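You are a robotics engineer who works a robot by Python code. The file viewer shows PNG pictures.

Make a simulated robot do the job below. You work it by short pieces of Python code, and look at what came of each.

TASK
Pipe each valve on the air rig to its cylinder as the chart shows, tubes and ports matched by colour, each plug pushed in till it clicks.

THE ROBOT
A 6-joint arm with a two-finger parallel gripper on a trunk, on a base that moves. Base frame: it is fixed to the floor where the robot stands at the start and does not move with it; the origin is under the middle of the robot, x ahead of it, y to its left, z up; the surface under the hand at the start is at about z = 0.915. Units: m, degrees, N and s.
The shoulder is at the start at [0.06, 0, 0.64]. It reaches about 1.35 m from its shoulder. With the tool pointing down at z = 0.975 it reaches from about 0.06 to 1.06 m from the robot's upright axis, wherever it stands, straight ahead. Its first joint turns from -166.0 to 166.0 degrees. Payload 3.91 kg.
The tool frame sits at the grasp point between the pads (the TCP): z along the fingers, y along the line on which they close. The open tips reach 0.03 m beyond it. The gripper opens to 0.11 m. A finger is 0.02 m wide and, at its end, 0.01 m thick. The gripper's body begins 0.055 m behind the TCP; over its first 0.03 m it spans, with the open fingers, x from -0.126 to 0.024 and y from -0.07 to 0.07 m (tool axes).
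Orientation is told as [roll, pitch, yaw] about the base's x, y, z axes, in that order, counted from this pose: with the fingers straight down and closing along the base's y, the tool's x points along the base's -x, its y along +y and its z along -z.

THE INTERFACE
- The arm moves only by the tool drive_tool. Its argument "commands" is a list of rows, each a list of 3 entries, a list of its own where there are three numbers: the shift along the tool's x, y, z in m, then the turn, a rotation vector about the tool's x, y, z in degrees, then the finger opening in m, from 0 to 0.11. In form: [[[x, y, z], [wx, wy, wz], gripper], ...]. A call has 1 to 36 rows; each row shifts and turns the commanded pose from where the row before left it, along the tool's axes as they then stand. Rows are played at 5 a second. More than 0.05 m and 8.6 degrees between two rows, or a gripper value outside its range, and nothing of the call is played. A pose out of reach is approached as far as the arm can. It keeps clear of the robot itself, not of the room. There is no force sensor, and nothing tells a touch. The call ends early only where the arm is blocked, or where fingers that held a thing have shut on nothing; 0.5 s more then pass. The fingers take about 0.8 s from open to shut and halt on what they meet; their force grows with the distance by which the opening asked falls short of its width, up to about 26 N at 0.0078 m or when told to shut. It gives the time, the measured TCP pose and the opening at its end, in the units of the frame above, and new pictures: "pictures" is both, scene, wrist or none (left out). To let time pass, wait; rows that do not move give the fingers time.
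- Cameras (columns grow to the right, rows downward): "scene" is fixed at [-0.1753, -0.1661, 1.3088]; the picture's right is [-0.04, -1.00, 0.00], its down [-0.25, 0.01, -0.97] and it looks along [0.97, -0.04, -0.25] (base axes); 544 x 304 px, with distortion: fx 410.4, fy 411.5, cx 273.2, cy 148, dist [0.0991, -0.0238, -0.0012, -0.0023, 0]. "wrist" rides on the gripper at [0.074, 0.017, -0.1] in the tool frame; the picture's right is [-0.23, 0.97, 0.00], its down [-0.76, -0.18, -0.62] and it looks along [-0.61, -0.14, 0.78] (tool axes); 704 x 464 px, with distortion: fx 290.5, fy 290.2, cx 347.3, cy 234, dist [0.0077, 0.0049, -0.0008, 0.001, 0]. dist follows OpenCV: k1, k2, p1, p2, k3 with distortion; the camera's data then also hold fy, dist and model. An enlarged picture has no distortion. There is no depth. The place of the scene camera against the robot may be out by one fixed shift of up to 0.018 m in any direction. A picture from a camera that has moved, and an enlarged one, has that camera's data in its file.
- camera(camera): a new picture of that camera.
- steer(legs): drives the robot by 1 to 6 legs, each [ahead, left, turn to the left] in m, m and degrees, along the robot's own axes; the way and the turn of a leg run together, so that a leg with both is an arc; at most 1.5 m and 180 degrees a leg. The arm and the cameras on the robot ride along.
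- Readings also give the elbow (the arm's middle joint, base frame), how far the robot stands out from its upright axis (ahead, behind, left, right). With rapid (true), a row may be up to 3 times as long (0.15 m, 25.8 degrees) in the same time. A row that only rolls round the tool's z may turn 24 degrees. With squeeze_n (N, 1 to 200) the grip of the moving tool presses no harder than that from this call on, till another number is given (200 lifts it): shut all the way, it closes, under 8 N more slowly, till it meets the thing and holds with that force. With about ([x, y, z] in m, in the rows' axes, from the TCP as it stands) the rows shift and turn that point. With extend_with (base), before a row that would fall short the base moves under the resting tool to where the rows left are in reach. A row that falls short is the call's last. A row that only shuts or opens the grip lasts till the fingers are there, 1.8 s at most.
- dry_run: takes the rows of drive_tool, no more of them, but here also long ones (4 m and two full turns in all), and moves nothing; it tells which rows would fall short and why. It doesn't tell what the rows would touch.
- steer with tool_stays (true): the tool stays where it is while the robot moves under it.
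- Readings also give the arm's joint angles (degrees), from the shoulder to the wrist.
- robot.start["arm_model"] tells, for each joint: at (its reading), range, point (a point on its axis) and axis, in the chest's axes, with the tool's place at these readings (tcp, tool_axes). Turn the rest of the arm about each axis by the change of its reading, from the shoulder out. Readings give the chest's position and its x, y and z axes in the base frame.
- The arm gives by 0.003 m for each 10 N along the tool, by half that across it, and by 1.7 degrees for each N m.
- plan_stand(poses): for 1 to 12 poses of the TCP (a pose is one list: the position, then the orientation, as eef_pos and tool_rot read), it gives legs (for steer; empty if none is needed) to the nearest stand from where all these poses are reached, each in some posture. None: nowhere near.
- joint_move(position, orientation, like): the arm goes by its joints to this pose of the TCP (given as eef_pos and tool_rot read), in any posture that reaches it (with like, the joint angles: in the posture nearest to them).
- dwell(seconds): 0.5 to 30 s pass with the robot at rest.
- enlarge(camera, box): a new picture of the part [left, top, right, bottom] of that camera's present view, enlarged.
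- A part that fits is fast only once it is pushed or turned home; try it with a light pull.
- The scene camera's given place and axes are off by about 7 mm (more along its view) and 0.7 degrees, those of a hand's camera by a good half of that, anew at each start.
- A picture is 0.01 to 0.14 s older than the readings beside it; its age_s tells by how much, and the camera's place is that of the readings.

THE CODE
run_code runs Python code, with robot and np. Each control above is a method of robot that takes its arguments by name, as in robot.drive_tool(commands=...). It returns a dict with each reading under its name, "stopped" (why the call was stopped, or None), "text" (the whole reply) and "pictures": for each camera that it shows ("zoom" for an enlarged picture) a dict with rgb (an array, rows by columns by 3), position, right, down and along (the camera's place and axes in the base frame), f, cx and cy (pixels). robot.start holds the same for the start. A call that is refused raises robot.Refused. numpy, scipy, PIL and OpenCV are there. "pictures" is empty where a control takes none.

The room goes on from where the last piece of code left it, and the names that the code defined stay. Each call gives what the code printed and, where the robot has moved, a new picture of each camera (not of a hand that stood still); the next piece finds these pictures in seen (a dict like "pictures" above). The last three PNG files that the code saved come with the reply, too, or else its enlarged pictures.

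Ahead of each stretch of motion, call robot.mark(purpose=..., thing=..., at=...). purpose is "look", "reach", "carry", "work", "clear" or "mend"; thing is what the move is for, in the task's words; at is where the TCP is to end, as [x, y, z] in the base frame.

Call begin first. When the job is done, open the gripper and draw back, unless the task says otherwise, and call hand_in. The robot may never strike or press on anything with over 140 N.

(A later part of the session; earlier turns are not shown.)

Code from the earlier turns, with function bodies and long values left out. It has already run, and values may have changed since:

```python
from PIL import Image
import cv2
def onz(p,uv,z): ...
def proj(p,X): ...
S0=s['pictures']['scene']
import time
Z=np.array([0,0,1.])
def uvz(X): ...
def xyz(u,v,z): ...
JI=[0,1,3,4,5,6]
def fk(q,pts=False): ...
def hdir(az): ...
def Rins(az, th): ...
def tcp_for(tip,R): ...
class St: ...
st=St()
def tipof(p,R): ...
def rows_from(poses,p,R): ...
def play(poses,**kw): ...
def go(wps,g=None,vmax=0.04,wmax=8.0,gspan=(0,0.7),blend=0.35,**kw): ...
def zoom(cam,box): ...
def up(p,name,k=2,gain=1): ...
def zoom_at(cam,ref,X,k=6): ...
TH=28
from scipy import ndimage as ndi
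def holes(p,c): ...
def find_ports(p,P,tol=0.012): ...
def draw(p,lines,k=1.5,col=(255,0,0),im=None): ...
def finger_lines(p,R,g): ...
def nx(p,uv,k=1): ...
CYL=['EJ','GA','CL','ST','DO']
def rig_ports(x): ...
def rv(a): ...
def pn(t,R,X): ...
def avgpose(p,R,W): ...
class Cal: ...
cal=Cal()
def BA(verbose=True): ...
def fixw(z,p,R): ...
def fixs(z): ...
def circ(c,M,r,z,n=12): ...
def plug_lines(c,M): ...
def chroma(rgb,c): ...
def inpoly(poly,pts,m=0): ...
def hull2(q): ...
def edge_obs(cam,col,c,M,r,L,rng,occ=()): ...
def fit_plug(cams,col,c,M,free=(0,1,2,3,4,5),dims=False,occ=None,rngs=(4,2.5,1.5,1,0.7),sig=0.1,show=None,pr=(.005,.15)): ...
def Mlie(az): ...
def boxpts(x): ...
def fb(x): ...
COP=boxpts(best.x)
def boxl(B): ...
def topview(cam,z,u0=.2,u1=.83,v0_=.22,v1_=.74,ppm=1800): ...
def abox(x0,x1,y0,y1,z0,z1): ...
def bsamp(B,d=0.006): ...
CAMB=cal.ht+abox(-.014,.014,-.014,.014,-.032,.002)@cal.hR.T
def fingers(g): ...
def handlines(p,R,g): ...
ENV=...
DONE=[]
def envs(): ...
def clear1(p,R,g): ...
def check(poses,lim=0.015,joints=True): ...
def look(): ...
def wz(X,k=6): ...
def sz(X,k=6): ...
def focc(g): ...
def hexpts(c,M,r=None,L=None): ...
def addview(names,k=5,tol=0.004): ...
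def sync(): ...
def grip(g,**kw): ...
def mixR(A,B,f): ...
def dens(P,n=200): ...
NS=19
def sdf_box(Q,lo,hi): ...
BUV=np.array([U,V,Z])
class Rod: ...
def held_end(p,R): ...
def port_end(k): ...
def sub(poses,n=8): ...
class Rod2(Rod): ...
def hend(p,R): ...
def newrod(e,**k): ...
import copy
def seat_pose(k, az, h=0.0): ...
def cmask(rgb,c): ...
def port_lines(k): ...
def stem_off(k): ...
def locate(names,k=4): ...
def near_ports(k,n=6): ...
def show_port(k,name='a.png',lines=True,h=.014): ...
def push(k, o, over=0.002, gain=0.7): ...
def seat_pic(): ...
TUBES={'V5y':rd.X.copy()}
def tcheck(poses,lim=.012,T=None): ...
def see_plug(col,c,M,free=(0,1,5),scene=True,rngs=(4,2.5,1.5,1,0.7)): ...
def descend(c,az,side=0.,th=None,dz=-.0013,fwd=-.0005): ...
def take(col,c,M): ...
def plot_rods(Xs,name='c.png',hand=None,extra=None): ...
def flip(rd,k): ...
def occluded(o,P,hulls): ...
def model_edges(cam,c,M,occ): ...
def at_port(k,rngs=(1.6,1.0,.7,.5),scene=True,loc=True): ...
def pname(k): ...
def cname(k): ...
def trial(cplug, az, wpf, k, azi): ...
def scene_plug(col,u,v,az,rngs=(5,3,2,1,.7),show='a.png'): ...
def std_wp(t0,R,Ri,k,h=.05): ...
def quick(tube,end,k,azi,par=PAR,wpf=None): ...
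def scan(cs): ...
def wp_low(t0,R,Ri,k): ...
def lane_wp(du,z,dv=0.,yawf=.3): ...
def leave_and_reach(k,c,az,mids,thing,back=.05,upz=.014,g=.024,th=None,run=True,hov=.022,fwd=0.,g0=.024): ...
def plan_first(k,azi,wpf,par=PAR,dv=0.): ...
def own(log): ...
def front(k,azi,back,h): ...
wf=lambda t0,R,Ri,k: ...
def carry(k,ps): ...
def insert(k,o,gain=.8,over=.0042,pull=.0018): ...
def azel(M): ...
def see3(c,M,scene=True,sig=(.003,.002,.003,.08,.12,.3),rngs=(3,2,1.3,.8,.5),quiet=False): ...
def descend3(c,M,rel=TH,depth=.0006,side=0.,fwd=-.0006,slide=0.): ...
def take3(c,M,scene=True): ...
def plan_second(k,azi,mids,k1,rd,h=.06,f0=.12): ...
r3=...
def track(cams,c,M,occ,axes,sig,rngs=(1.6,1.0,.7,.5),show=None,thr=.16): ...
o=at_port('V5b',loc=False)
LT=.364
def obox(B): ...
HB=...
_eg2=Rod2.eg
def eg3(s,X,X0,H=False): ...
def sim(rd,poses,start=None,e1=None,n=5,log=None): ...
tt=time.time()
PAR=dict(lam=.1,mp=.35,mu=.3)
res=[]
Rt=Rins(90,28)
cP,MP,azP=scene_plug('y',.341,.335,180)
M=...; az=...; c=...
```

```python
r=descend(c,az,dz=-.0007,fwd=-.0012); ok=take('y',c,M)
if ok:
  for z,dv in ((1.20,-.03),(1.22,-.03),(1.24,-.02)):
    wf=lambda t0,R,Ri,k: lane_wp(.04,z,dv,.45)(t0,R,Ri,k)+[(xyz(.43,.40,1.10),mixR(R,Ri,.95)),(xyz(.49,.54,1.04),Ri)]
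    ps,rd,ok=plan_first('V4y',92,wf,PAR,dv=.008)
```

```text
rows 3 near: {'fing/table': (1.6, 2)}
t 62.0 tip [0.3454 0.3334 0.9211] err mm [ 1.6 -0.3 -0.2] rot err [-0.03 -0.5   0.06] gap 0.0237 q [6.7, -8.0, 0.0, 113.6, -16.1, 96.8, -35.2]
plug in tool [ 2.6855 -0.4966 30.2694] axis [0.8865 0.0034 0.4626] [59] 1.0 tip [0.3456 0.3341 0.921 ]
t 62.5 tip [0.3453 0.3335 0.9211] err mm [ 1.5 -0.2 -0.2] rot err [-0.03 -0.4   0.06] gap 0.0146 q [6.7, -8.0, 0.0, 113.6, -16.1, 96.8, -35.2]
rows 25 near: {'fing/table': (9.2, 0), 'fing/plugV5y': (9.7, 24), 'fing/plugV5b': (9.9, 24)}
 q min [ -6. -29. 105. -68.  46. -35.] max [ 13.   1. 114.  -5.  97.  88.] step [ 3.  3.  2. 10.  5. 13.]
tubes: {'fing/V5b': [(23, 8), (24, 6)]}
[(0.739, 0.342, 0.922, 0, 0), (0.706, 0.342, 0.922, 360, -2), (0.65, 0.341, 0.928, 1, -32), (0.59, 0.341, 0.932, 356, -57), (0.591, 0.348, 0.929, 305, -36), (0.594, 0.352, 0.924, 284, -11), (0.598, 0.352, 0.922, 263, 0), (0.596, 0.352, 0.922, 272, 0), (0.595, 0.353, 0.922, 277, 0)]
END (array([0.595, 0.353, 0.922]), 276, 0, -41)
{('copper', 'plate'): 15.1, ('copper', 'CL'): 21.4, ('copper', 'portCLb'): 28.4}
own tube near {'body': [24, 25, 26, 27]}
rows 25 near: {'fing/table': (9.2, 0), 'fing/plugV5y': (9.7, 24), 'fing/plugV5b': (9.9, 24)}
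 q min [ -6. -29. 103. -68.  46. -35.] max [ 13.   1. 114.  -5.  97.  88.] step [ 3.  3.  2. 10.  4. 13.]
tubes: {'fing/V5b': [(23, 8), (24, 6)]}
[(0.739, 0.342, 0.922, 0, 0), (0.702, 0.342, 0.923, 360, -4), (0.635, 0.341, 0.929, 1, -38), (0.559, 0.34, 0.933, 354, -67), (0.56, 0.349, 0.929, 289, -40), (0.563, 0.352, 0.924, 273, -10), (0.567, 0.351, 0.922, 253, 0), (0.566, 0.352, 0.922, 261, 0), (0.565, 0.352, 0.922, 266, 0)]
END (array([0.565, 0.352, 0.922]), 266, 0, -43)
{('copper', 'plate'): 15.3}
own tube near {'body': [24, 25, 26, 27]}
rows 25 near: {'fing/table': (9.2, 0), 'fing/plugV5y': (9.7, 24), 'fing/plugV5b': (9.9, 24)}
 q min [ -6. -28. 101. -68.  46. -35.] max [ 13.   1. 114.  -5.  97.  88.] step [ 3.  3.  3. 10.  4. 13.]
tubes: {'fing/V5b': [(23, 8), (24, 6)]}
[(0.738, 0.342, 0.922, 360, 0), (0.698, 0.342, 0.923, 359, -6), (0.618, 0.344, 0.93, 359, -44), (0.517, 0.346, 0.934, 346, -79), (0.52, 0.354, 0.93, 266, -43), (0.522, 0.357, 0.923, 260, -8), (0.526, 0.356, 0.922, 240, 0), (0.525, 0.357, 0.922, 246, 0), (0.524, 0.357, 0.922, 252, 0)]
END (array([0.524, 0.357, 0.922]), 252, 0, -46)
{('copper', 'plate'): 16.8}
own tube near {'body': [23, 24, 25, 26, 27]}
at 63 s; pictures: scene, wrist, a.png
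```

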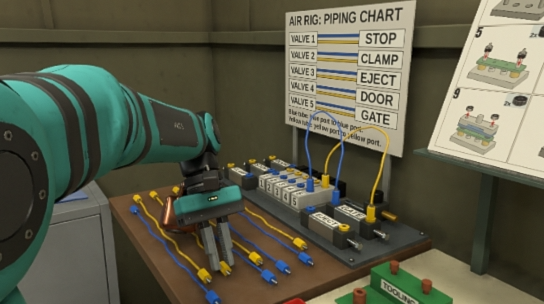

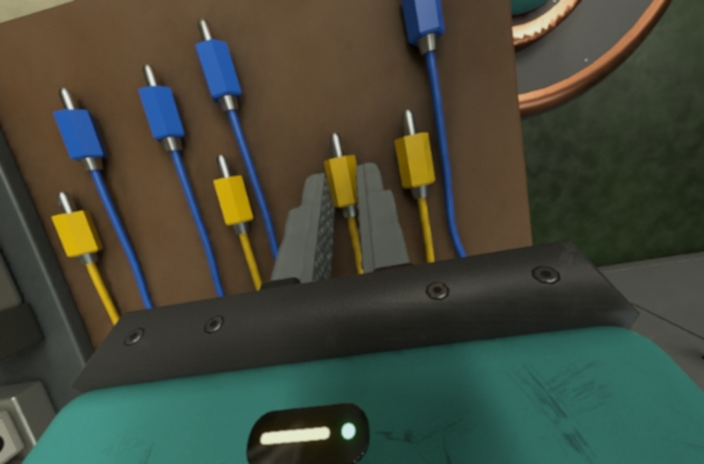

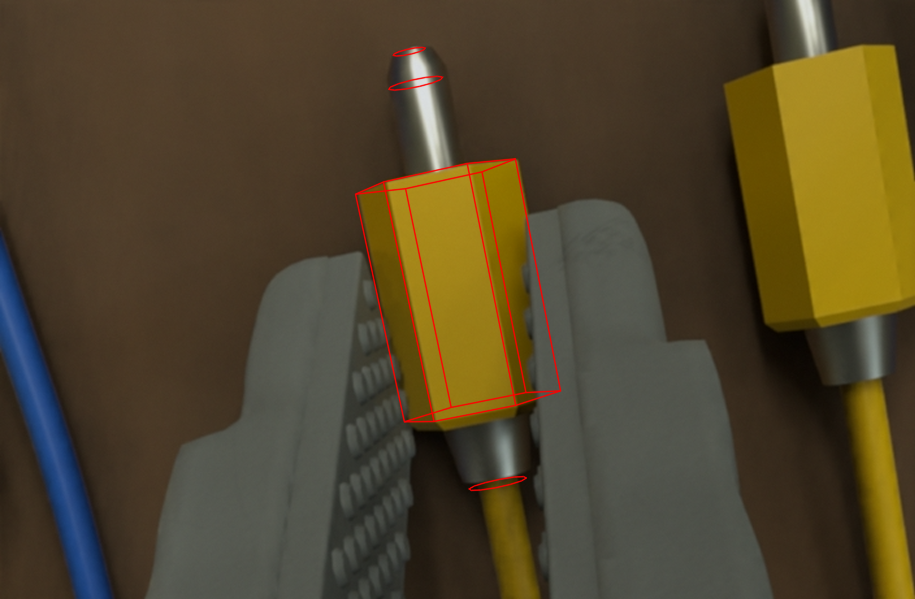

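```python
wf=lambda t0,R,Ri,k: lane_wp(.04,1.21,-.035,.45)(t0,R,Ri,k)+[(xyz(.43,.39,1.10),mixR(R,Ri,.95)),(xyz(.49,.54,1.04),Ri)]
ps,rd,ok=plan_first('V4y',93,wf,PAR,dv=.008)
if ok: o=carry('V4y',ps)
```

```text
rows 25 near: {'fing/table': (9.2, 0), 'fing/plugV5y': (9.8, 24)}
 q min [ -8. -29. 104. -68.  47. -35.] max [ 12.   1. 114.  -6.  97.  88.] step [ 3.  3.  2. 10.  5. 13.]
tubes: {'fing/V5b': [(23, 9), (24, 7)]}
[(0.739, 0.342, 0.922, 0, 0), (0.703, 0.342, 0.922, 0, -3), (0.639, 0.34, 0.929, 2, -36), (0.574, 0.338, 0.933, 355, -63), (0.575, 0.347, 0.929, 297, -36), (0.578, 0.35, 0.924, 278, -10), (0.582, 0.35, 0.922, 258, 0), (0.581, 0.35, 0.922, 267, 0), (0.579, 0.35, 0.922, 271, 0)]
END (array([0.58 , 0.351, 0.922]), 271, 0, -42)
{('copper', 'plate'): 15.7, ('copper', 'CL'): 27.8}
own tube near {'body': [23, 24, 25, 26, 27]}
t 68.0 tip [0.4805 0.6438 1.0083] err mm [ 1.3 -1.  -2.6] rot err [-0.03  0.14 -0.28] gap 0.0146 q [12.1, 1.1, 0.0, 105.5, -67.6, 47.7, 87.6]
located by ['V3y', 'V4y', 'V3b', 'V4b', 'V2y', 'V2b'] shift [-0.23  0.07 -0.07] [-0.03 -0.03  0.  ] max res 0.9
in-hand change mm [ 0.23 -0.61 -0.05] deg [ 0.6  0.2 -0.4] [135, 72] 0.94
stem tip off [ 1.24 -1.7   3.89] axis [-0.   -0.01 -1.  ]
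at 68 s; pictures: scene, wrist, b.png, a.png
```

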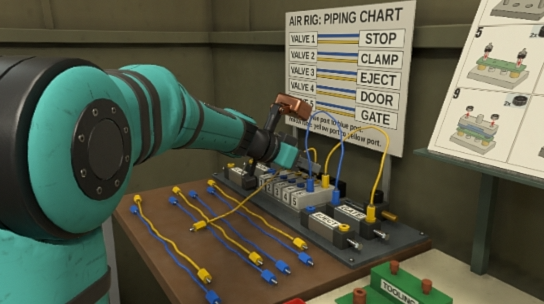

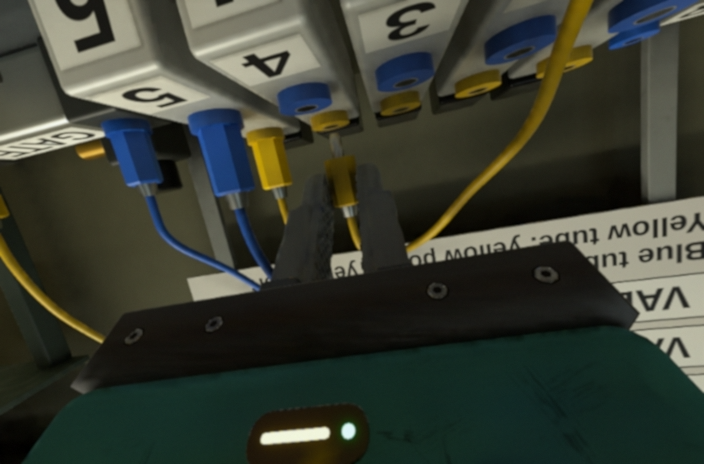

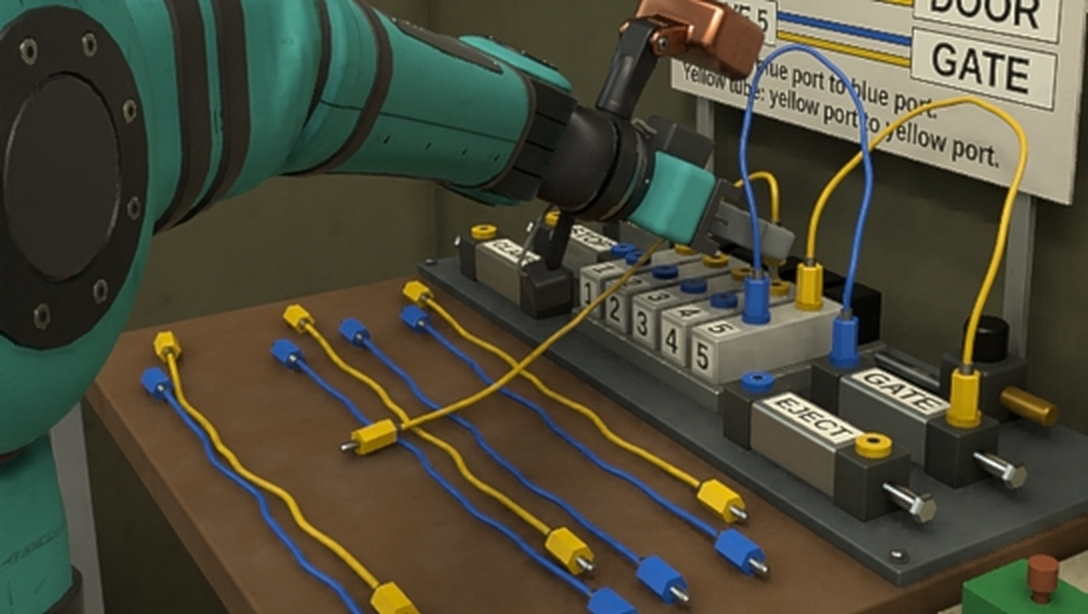

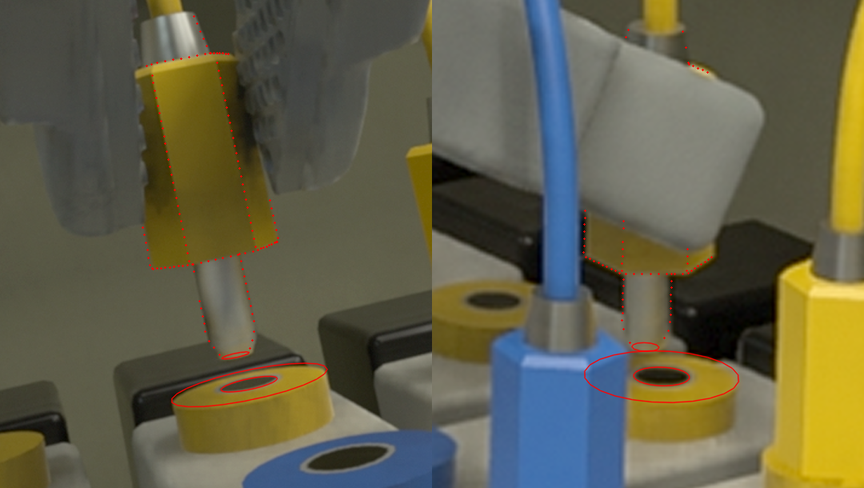

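```python
ok=insert('V4y',o)
def free_plug(col,uv,az0,z=.922):
    c0=onz(fixs(S0),uv,z); zC=sz(c0); up(zC,'c.png',1.6)
    m=ndi.binary_opening(cmask(zC['rgb'],col),iterations=9); l,n=ndi.label(m); cs=np.array(ndi.center_of_mass(m,l,range(1,n+1)))[:,::-1]; q=cs[np.linalg.norm(cs-proj(zC,c0)[0],axis=1).argmin()]
    c0=onz(zC,q,z); best=None
    for az in (az0-20,az0,az0+20):
        M=Mlie(az); c_,M_,x,n,inl=track([zC],c0,M,[],M.copy(),[.003,.0001,.003,.1,.3,.3],rngs=(3,2,1.3,.8,.5))
        if best is None or n[0]*inl>best[0]: best=(n[0]*inl,c_,M_)
    c_,M_,x,n,inl=track([zC],best[1],best[2],[],Mlie(azel(best[2])[0]),[.003,.0001,.003,.1,.3,.3],rngs=(.8,.5),show=('b.png',[],0))
    print('free plug',uvz(c_),np.round(azel(M_),1),'roll',np.degrees(np.arcsin(M_[2,0])).round(1),n,inl); st.zC=zC
    return c_,M_
cP,MP=free_plug('y',(198,225),260)
```

```text
t 69.3 tip [0.4792 0.6447 1.0028] err mm [-0.1 -0.6  2.1] rot err [ 0.01 -0.04  0.07] gap 0.0146 q [12.4, 1.2, 0.0, 106.1, -68.3, 47.1, 88.5]
stem tip off [ 0.23 -0.71 -2.21] axis [ 0.001 -0.009 -1.   ]
t 70.3 tip [0.4802 0.6443 0.9928] err mm [ 0.9 -1.   4.2] rot err [-0.1  -0.34  0.12] gap 0.0146 q [12.4, 1.4, 0.0, 107.0, -69.7, 46.7, 90.2]
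stem tip off [  1.08  -0.54 -11.24] axis [ 0.002 -0.004 -1.   ]
t 70.8 tip [0.4802 0.6446 0.9927] err mm [ 0.9 -0.8 -1.9] rot err [ 0.24  0.46 -0.07] gap 0.0146 q [12.4, 1.4, 0.0, 106.6, -68.3, 47.0, 88.9]
stem tip off [  0.69  -0.79 -11.13] axis [-0.003 -0.018 -1.   ]
free plug [0.5179 0.3652 0.922 ] [257.7   2.7] roll -0.6 [185] 0.96
at 71 s; pictures: scene, wrist, a.png, c.png, b.png
```

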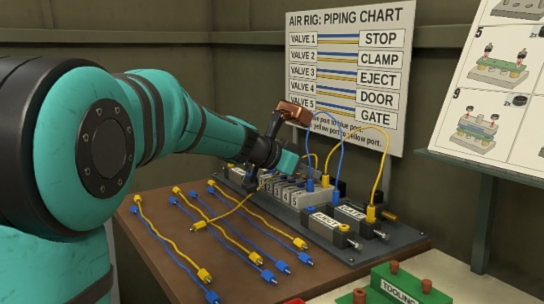

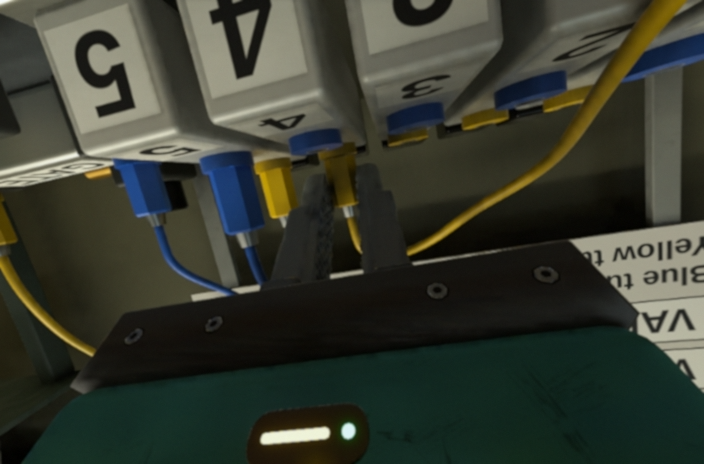

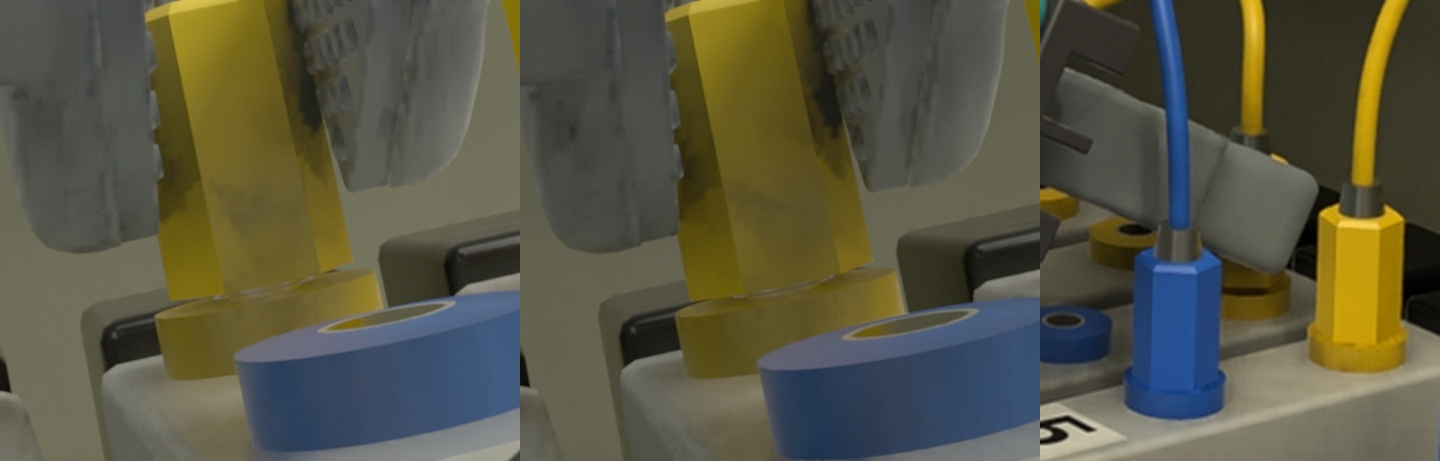

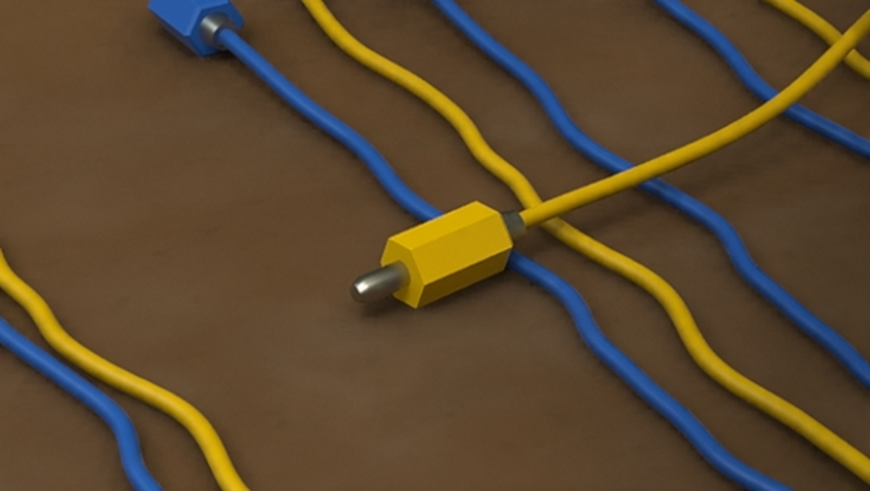

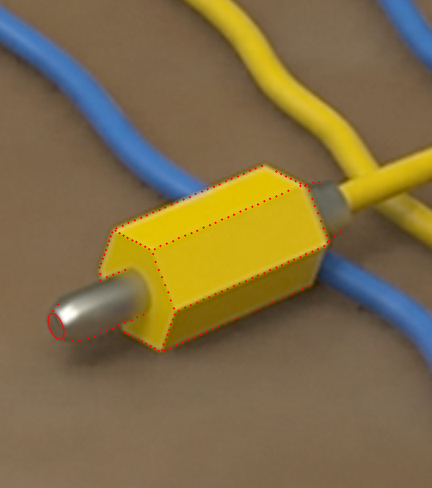

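```python
robot.mark(purpose='work',thing='push the yellow plug into valve 4 yellow port till it clicks',at=(st.base-Z*.012).tolist())
r=play([(st.base+Z*z,st.cR,0.) for z in (-.016,-.0188)]); look(); stem_off('V4y'); pa=seat_pic(); Image.fromarray(pa).save('a.png')
```

```text
t 71.4 tip [0.4794 0.6456 0.9911] err mm [0.1 0.2 5.1] rot err [-0.1  -0.74  0.12] gap 0.0146 q [12.3, 1.4, 0.0, 107.2, -70.3, 46.6, 90.8]
stem tip off [ -0.6   -0.17 -12.84] axis [ 0.001  0.002 -1.   ]
at 71 s; pictures: scene, wrist, a.png
```

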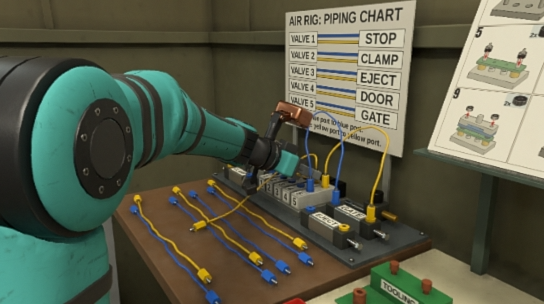

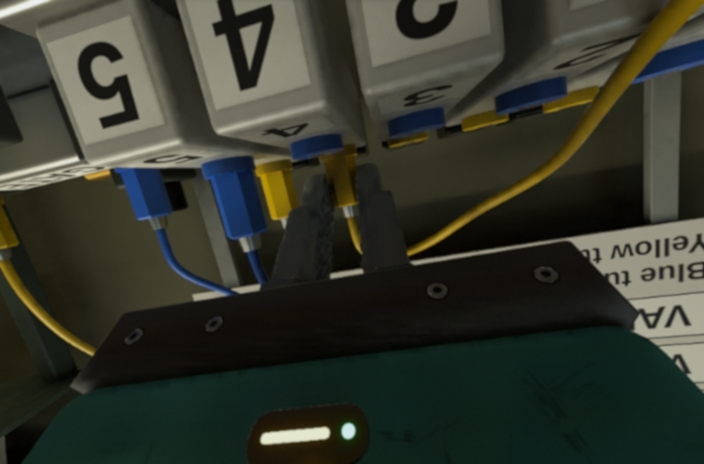

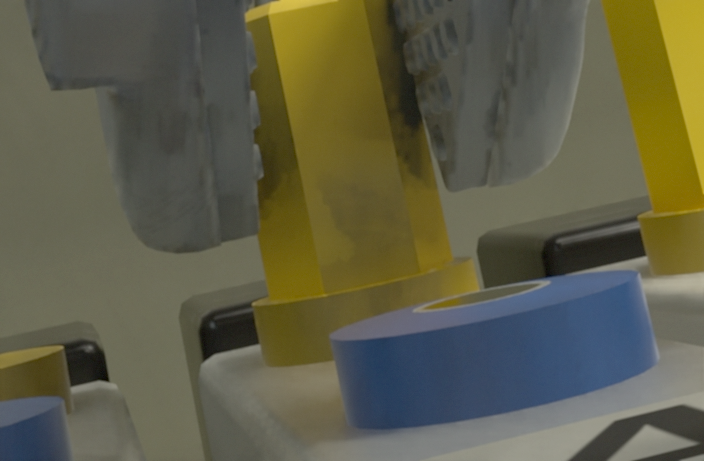

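```python
robot.mark(purpose='work',thing='light pull on the plug in valve 4 yellow port',at=(st.base-Z*.0105).tolist())
r=play([(st.base-Z*.0105,st.cR,0.)]); look(); stem_off('V4y'); pb=seat_pic(); Image.fromarray(np.hstack([pa[:,100:620],pb[:,100:620]])).save('a.png')
def Mup(yaw): h=hdir(yaw); return np.array([h,np.cross(-Z,h),-Z]).T
def depth_of(k,cam=None,show=None,occ=()):
    c=xyz(*cal.P[k])+Z*.012; cam=cam or sz(c); best=None
    d=c-cam['position']; d[2]=0; d/=np.linalg.norm(d); axes=np.array([d,np.cross(Z,d),Z]).T
    for yaw in (0,15,30,45):
        o=track([cam],c,Mup(yaw),list(occ),axes,[.00001,.0005,.002,.002,.002,.3],rngs=(1.3,.8,.5))
        if best is None or o[3][0]*o[4]>best[3][0]*best[4]: best=o
    return (best[0][2]-c[2])*1000,best,cam
def depths(keys,name='c.png'):
    ims=[]
    for k in keys:
        g,b,cam=depth_of(k); print(k,'gap mm',round(g,2),b[3],b[4]); x,y=proj(cam,b[0])[0]; ppm=cam['f']/((b[0]-cam['position'])@cam['along'])/1000
        ims.append(np.array(Image.fromarray(cam['rgb']).resize((270,450),Image.LANCZOS,box=(x-13.5*ppm,y-22*ppm,x+13.5*ppm,y+23*ppm))))
    Image.fromarray(np.hstack(ims)).save(name)
depths(DONE)
up(wz(xyz(.444,.62,.985),3.5)['rgb'][::-1,::-1],'b.png',1.5,1.6)
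```

```text
t 72.0 tip [0.4794 0.647  0.992 ] err mm [ 0.1  1.7 -2.3] rot err [0.12 0.76 0.02] gap 0.0146 q [12.5, 1.5, 0.0, 106.5, -68.0, 46.9, 88.6]
stem tip off [  0.73   0.33 -11.92] axis [-0.001 -0.022 -1.   ]
V5y gap mm -0.06 [178] 0.88
GAy gap mm 0.08 [179] 0.89
GAb gap mm -0.19 [173] 0.92
V5b gap mm -0.24 [179] 0.89
at 72 s; pictures: scene, wrist, a.png, c.png, b.png
```

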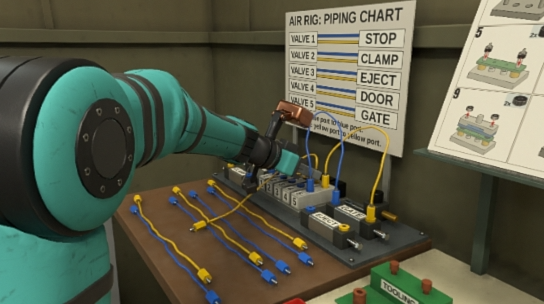

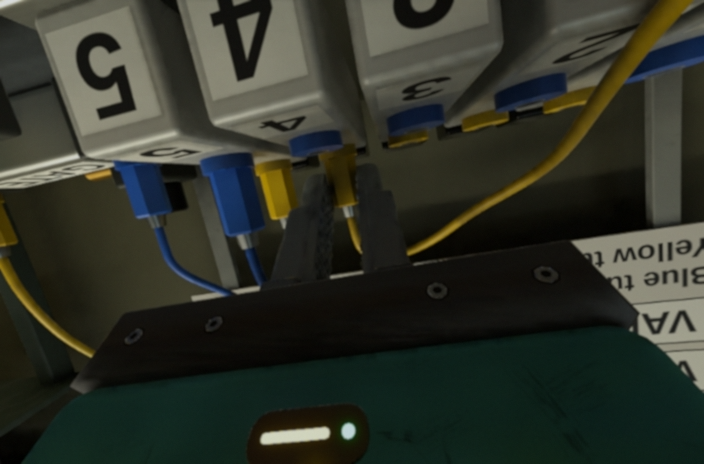

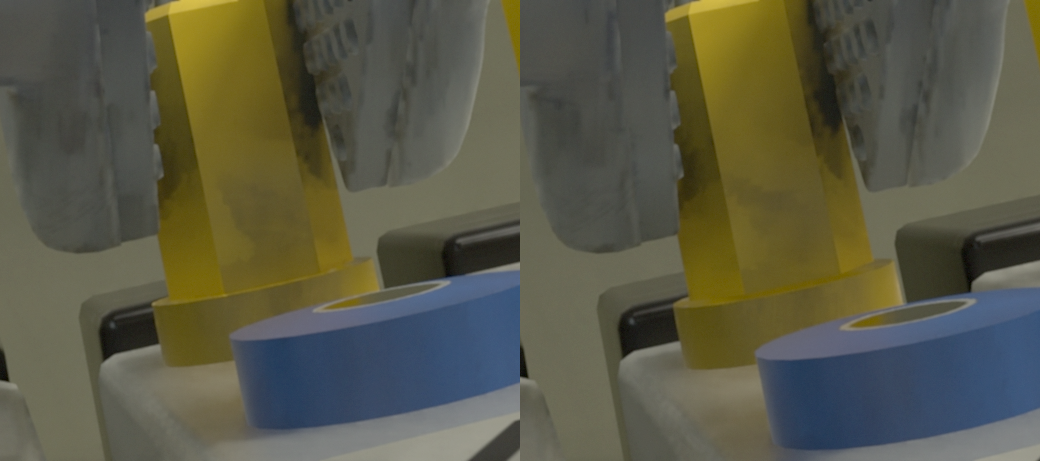

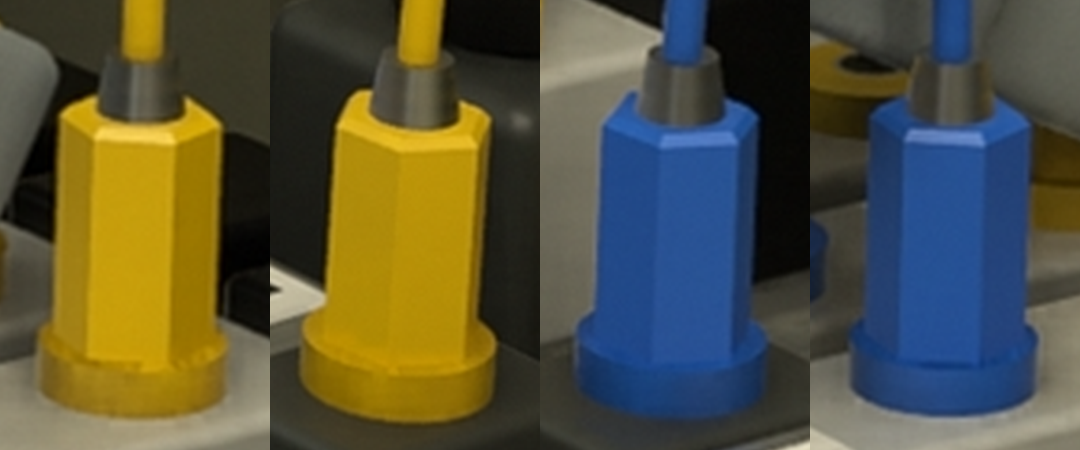

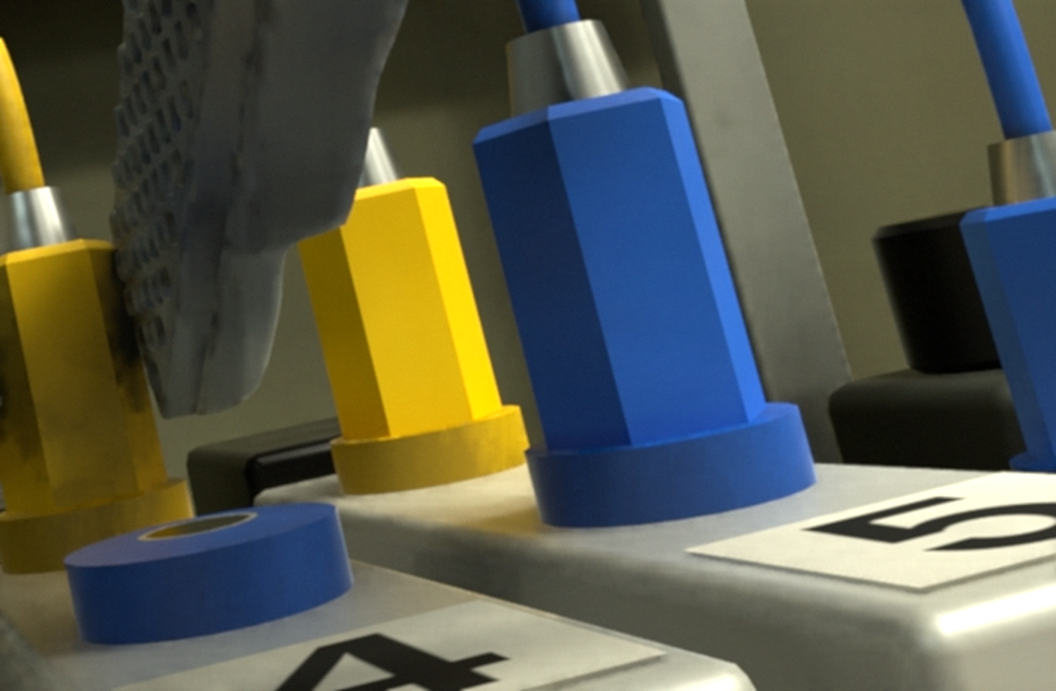

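```python
DONE.append('V4y'); TUBES['cur']=rd.X.copy()
def handocc(): return focc(st.last['finger_gap']+.0008)+[st.ap+B@st.aR.T for B in (COP,abox(-.024,.024,-.058,.058,-.10,-.055))]
def gap_now(k):
    look(); o=stem_off(k); g,b,_=depth_of(k,occ=handocc()); print('scene gap',round(g,2),b[3],b[4]); return o[2]+12,(g if b[3][0]>25 and b[4]>.7 else None)
def insert(k,o,gain=.85,over=.0055,pull=.0016):
    sync(); d=-xyz(o[0],o[1],0)/1000*gain; z0=o[2]/1000
    ax=st.cR@st.hM[:,2]; w=np.cross(ax,-Z); R=rv(w*(.8 if np.linalg.norm(w)>.02 else 0))@st.cR; tl=st.hc+st.hM[:,2]*.024
    base=st.cp+st.cR@tl-R@tl+d-Z*z0; st.base=base
    robot.mark(purpose='work',thing='push the %s plug into %s till it clicks'%(cname(k),pname(k)),at=(base-Z*.012).tolist())
    play([(base+Z*z,R,0.) for z in (.0025,0,-.0045) if z<z0-.0005]); look(); o=stem_off(k)
    if o[2]>-1.8 or st.last['stopped']: print('DID NOT ENTER'); show_port(k); return False
    play([(base+Z*z,R,0.) for z in (-.0095,-.014,-.012-over)]); g1,g2=gap_now(k); pa=seat_pic()
    if g1>.9 or (g1>.2 and g2 is not None and g2>.55) or st.last['stopped']: print('NOT HOME'); Image.fromarray(pa).save('a.png'); return False
    return pulltest(k,pa,pull)
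def pulltest(k,pa,pull=.0016):
    robot.mark(purpose='work',thing='light pull on the plug in '+pname(k),at=(st.base+Z*(-.012+pull)).tolist())
    play([(st.base+Z*(-.012+pull),st.cR,0.)]); gap_now(k); pb=seat_pic()
    zs=sz(xyz(*cal.P[k])+Z*.01)['rgb'][38:269,172:372]; zs=cv2.resize(zs,(400,461),interpolation=cv2.INTER_CUBIC)
    Image.fromarray(np.hstack([pa[:,170:560],pb[:,170:560],zs])[60:]).save('a.png')
    return True
cP=onz(st.zC,proj(st.zC,cP)[0],.9228); azP,tlP=azel(MP)
if leave_and_reach('V4y',cP,azP,[(.49,.50,1.045,.15),(.505,.39,1.035,.65)],'other plug of the yellow tube',th=TH-4,back=.045,upz=.02,g0=.023):
    c,M=see3(cP,MP)
```

```text
rows 15 near: {'fing/valves': (14.8, 0), 'fing/vports': (8.8, 0), 'fing/plugV5y': (6.2, 0), 'fing/plugV5b': (2.6, 0), 'fing/plugV4y': (2.5, 0)}
 q min [  3.  -6.  94. -68.  47.  36.] max [ 12.   5. 107.  14.  98.  89.] step [2. 2. 2. 8. 5. 6.]
tubes: {'body/cur': [(0, 12)], 'fing/V5b': [(0, 7)], 'copper/cur': [(14, 1)]}
at grip {('fing', 'table'): 2.4}
t 72.5 tip [0.4791 0.6447 0.9949] err mm [-0.6 -1.6  2. ] rot err [-0.1  -0.83 -0.07] gap 0.0226 q [12.4, 1.4, 0.0, 106.6, -69.2, 46.9, 89.4]
t 76.1 tip [0.5128 0.3641 0.9427] err mm [-3.5 -0.4 -0.8] rot err [ 0.14 -0.8   0.14] gap 0.0226 q [10.9, 4.5, 0.0, 97.2, 13.6, 97.0, 35.8]
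plug [0.5175 0.3647 0.9223] az,tilt [257.6   2.7] roll -0.2 [142, 184] 0.98 | in tool [-9.2  4.8 48.6] [ 0.9   -0.004  0.436]
at 76 s; pictures: scene, wrist, a.png
```

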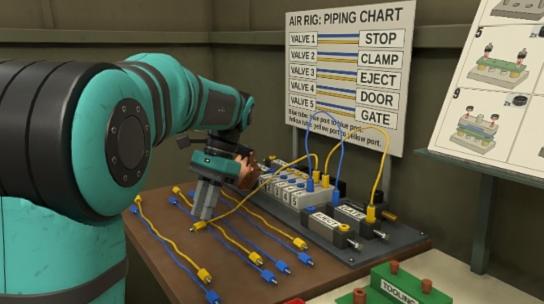

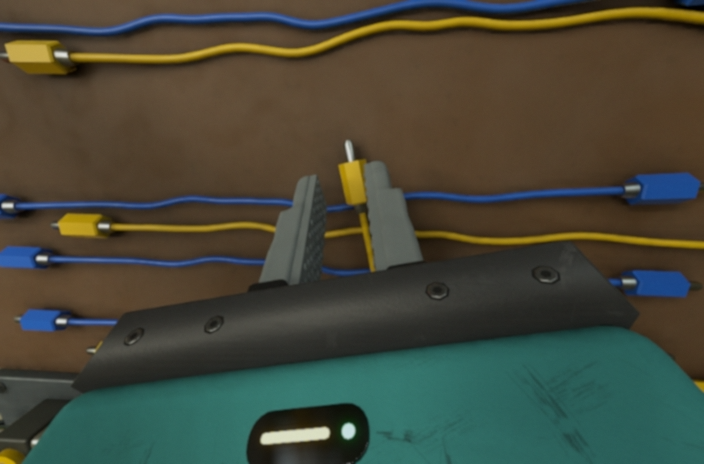

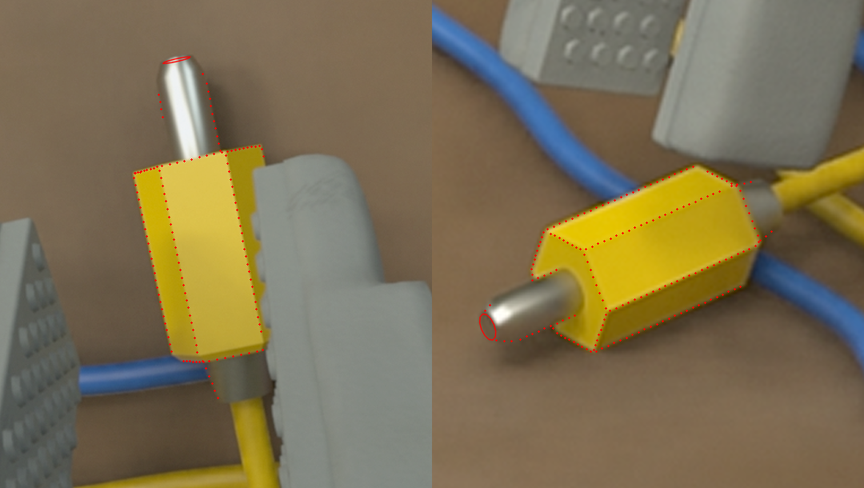

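```python
r=descend3(c,M,depth=.0007,slide=.008,fwd=-.0008); ok=take3(c,M)
if ok:
    TUBES.pop('cur'); ps,r3,ok=plan_second('DOy',108,[(.64,.52,1.035,.8),(.74,.665,1.02,1)],'V4y',rd,h=.04)
```

```text
rows 5 near: {'fing/table': (2.3, 2)}
t 77.4 tip [0.518  0.366  0.9197] err mm [ 0.4  0.5 -1.9] rot err [-0.04 -0.21 -0.35] gap 0.0226 q [11.1, 5.9, 0.0, 98.3, 14.6, 96.2, 34.6]
plug [0.5184 0.3647 0.9217] az,tilt [258.2   2.6] roll 0.0 [181, 126] 0.99 | in tool [ 2.2 -0.2 29.4] [0.886 0.017 0.464]
t 77.9 tip [0.5183 0.3656 0.9198] err mm [ 0.6  0.  -1.8] rot err [-0.04 -0.11 -0.35] gap 0.0146 q [11.0, 5.9, 0.0, 98.2, 14.6, 96.2, 34.7]
plug [0.5188 0.3643 0.9217] az,tilt [257.5   2.3] roll 0.9 [130, 119] 1.0 | in tool [ 2.1  0.  29.4] [0.888 0.004 0.46 ]
rows 17 near: {'fing/table': (8.2, 0), 'fing/DO': (8.0, 16), 'fing/portDOy': (2.5, 16)}
 q min [ -3.   4.  67. -64.  74.  35.] max [11. 31. 98. 15. 96. 92.] step [2. 4. 4. 7. 3. 5.]
tubes: {}
own tube near {'copper': [0]}
max span 0.274 start 0.278 twist 69
at 78 s; pictures: scene, wrist, a.png, c.png
```

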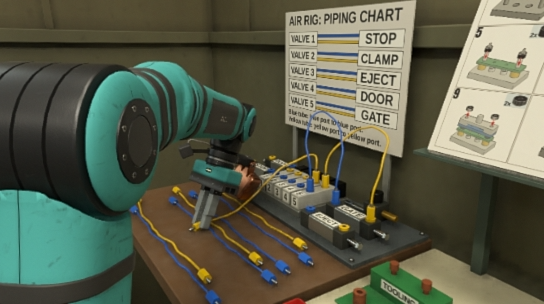

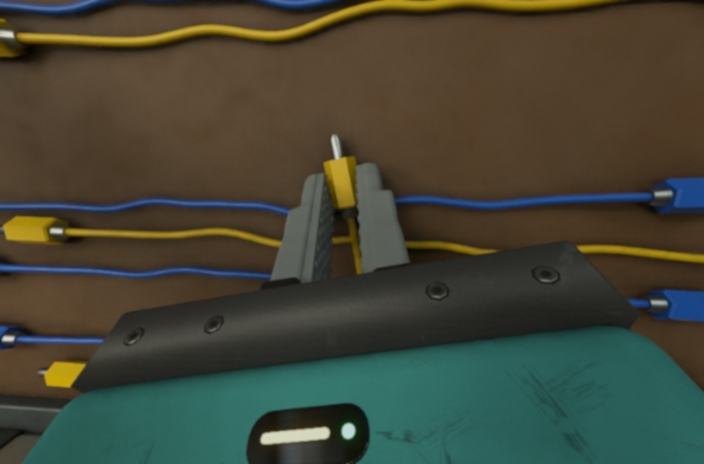

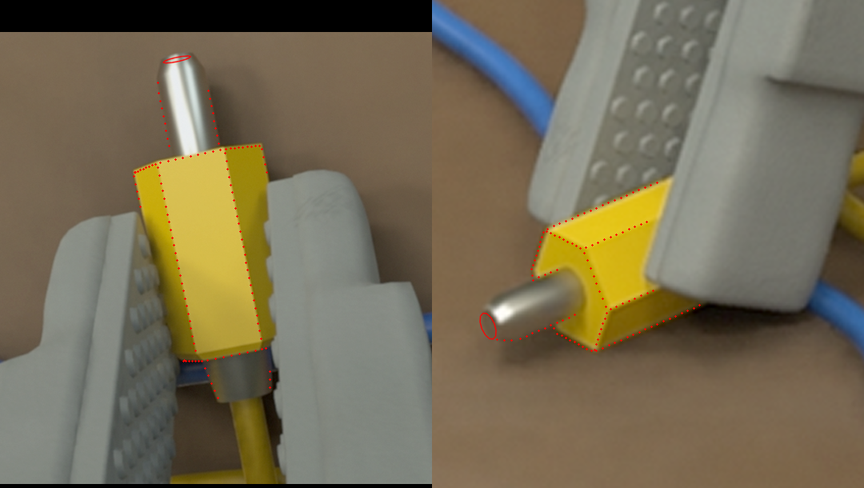

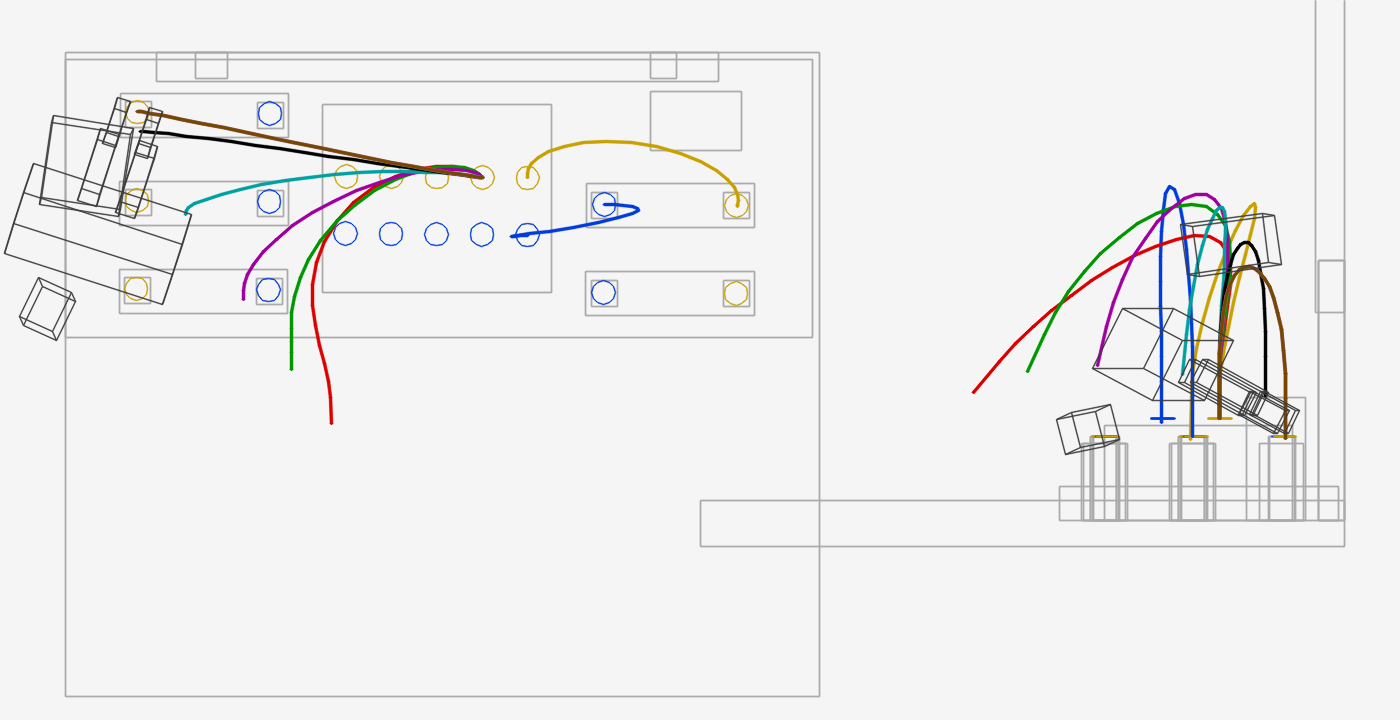

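```python
for n in CYL:
    q=cal.P[n+'y']; sg=1 if q[0]>.5 else -1; ENV['rod'+n]=(min(q[0],q[0]+sg*.053),max(q[0],q[0]+sg*.053),q[1]-.009,q[1]+.009,.9,.953)
ps,r3,ok=plan_second('DOy',112,[(.64,.52,1.035,.8),(.74,.665,1.02,1)],'V4y',rd,h=.04)
if ok: o=carry('DOy',ps)
```

```text
rows 17 near: {'fing/table': (8.2, 0), 'cam/rodCL': (7.5, 16), 'fing/DO': (8.0, 16), 'fing/portDOy': (2.5, 16)}
 q min [ -3.   4.  64. -64.  78.  35.] max [11. 32. 98. 15. 96. 93.] step [2. 4. 4. 7. 3. 5.]
tubes: {}
own tube near {'copper': [0]}
max span 0.274 start 0.278 twist 65
t 81.6 tip [0.745  0.6936 0.9972] err mm [ 1.  -1.8  1.4] rot err [0.18 0.08 0.09] gap 0.0146 q [0.9, 31.4, 0.0, 64.5, -63.2, 78.9, 91.4]
located by ['DOy', 'STy', 'DOb', 'STb'] shift [-0.52  0.02 -0.54] [ 0.   -0.04  0.1 ] max res 0.3
in-hand change mm [ 0.13 -0.73  0.12] deg [ 0.7 -0.4 -0.5] [135, 82] 0.94
stem tip off [ 0.87 -2.27  6.83] axis [ 0.004 -0.013 -1.   ]
at 82 s; pictures: scene, wrist, c.png, b.png, a.png
```

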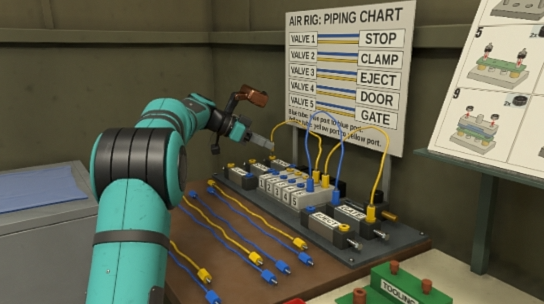

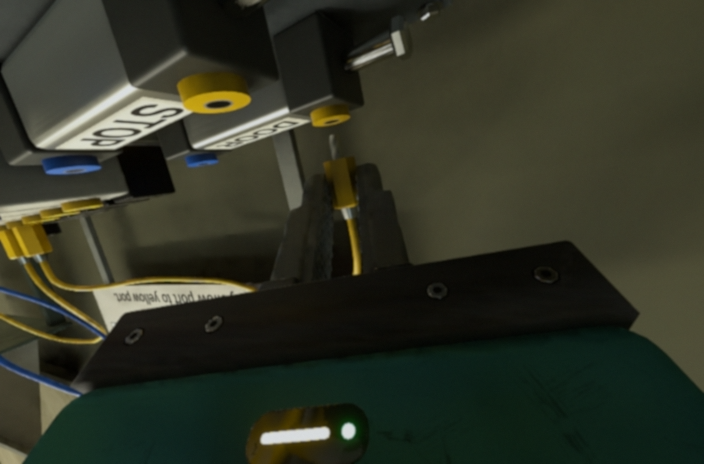

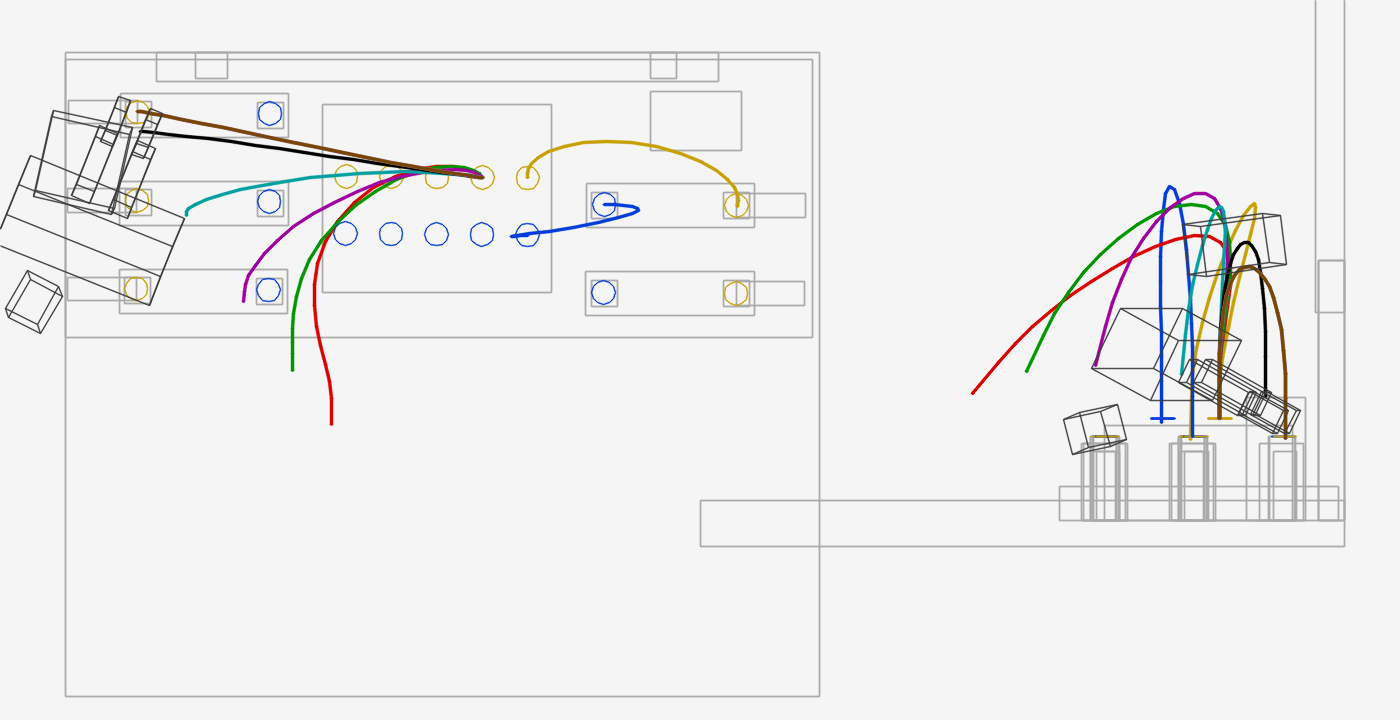

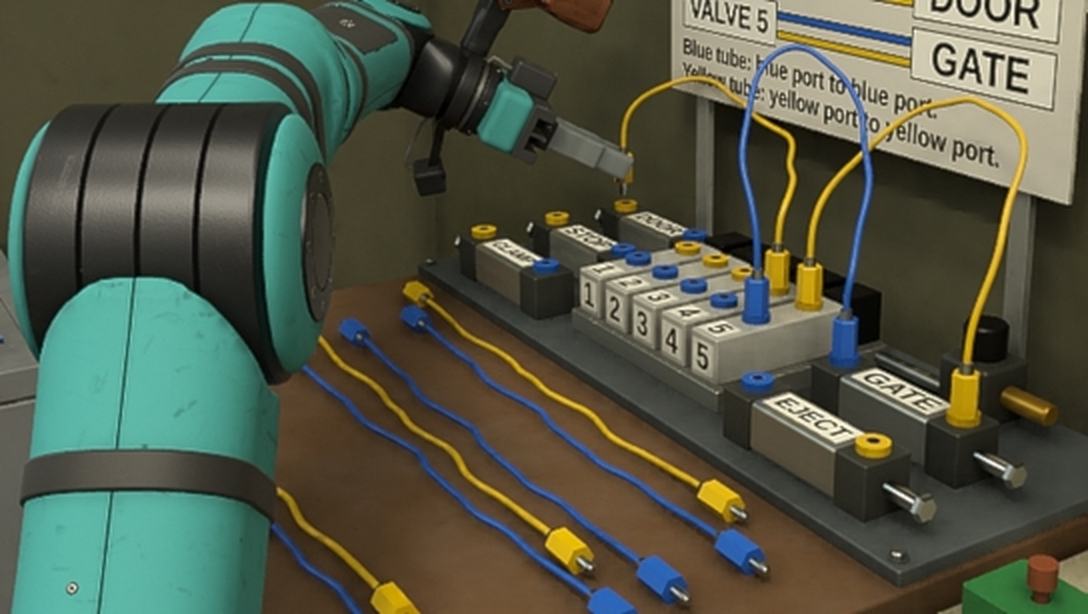

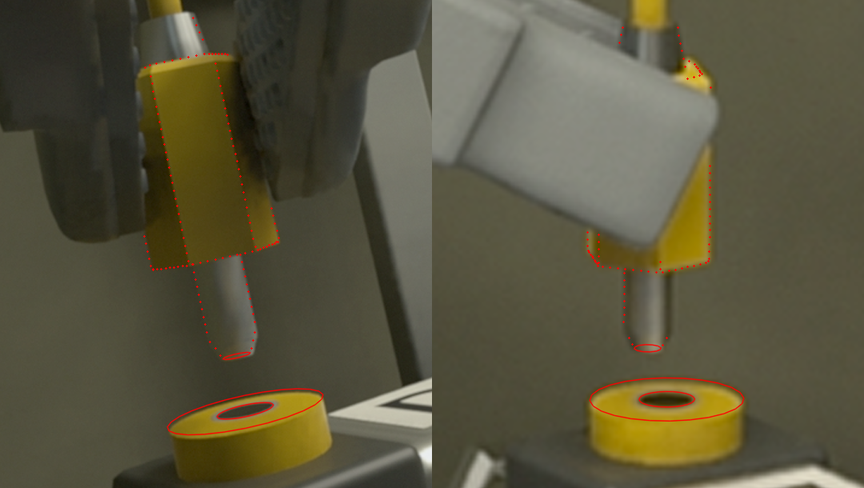

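```python
ok=insert('DOy',o)
def upper_clear(q):
    _,_,P=fk(q,True); L=uvz(P[1]+np.outer(np.linspace(0,1,40),P[2]-P[1])); return sdf_box(L,np.array([-.4,.245,.8]),np.array([.8,.75,.915]))[0].min()
print('upper arm axis to table',upper_clear(np.array(st.last['joint angles'])[JI]))
```

```text
t 82.5 tip [0.7443 0.6966 0.9868] err mm [0.7 0.6 1.3] rot err [ 0.22 -0.05 -0.03] gap 0.0146 q [1.0, 31.7, 0.0, 65.3, -63.4, 78.5, 92.2]
stem tip off [ 1.3   0.63 -3.37] axis [ 0.001 -0.012 -1.   ]
t 83.2 tip [0.7439 0.6971 0.9776] err mm [0.3 1.1 5.1] rot err [ 0.2  -0.55  0.06] gap 0.0146 q [1.0, 31.8, 0.0, 66.3, -64.1, 78.1, 93.4]
stem tip off [  0.3    0.42 -11.97] axis [-0.001 -0.005 -1.   ]
scene gap -1.2 [77] 0.86
t 83.7 tip [0.7441 0.6973 0.9777] err mm [ 0.5  1.3 -1.8] rot err [ 0.27 -0.15 -0.21] gap 0.0146 q [1.0, 31.9, 0.0, 66.0, -63.6, 78.3, 92.8]
stem tip off [  0.32   0.65 -11.66] axis [-0.003 -0.012 -1.   ]
scene gap -1.31 [83] 0.81
upper arm axis to table 0.10221180678237227
at 84 s; pictures: scene, wrist, a.png
```

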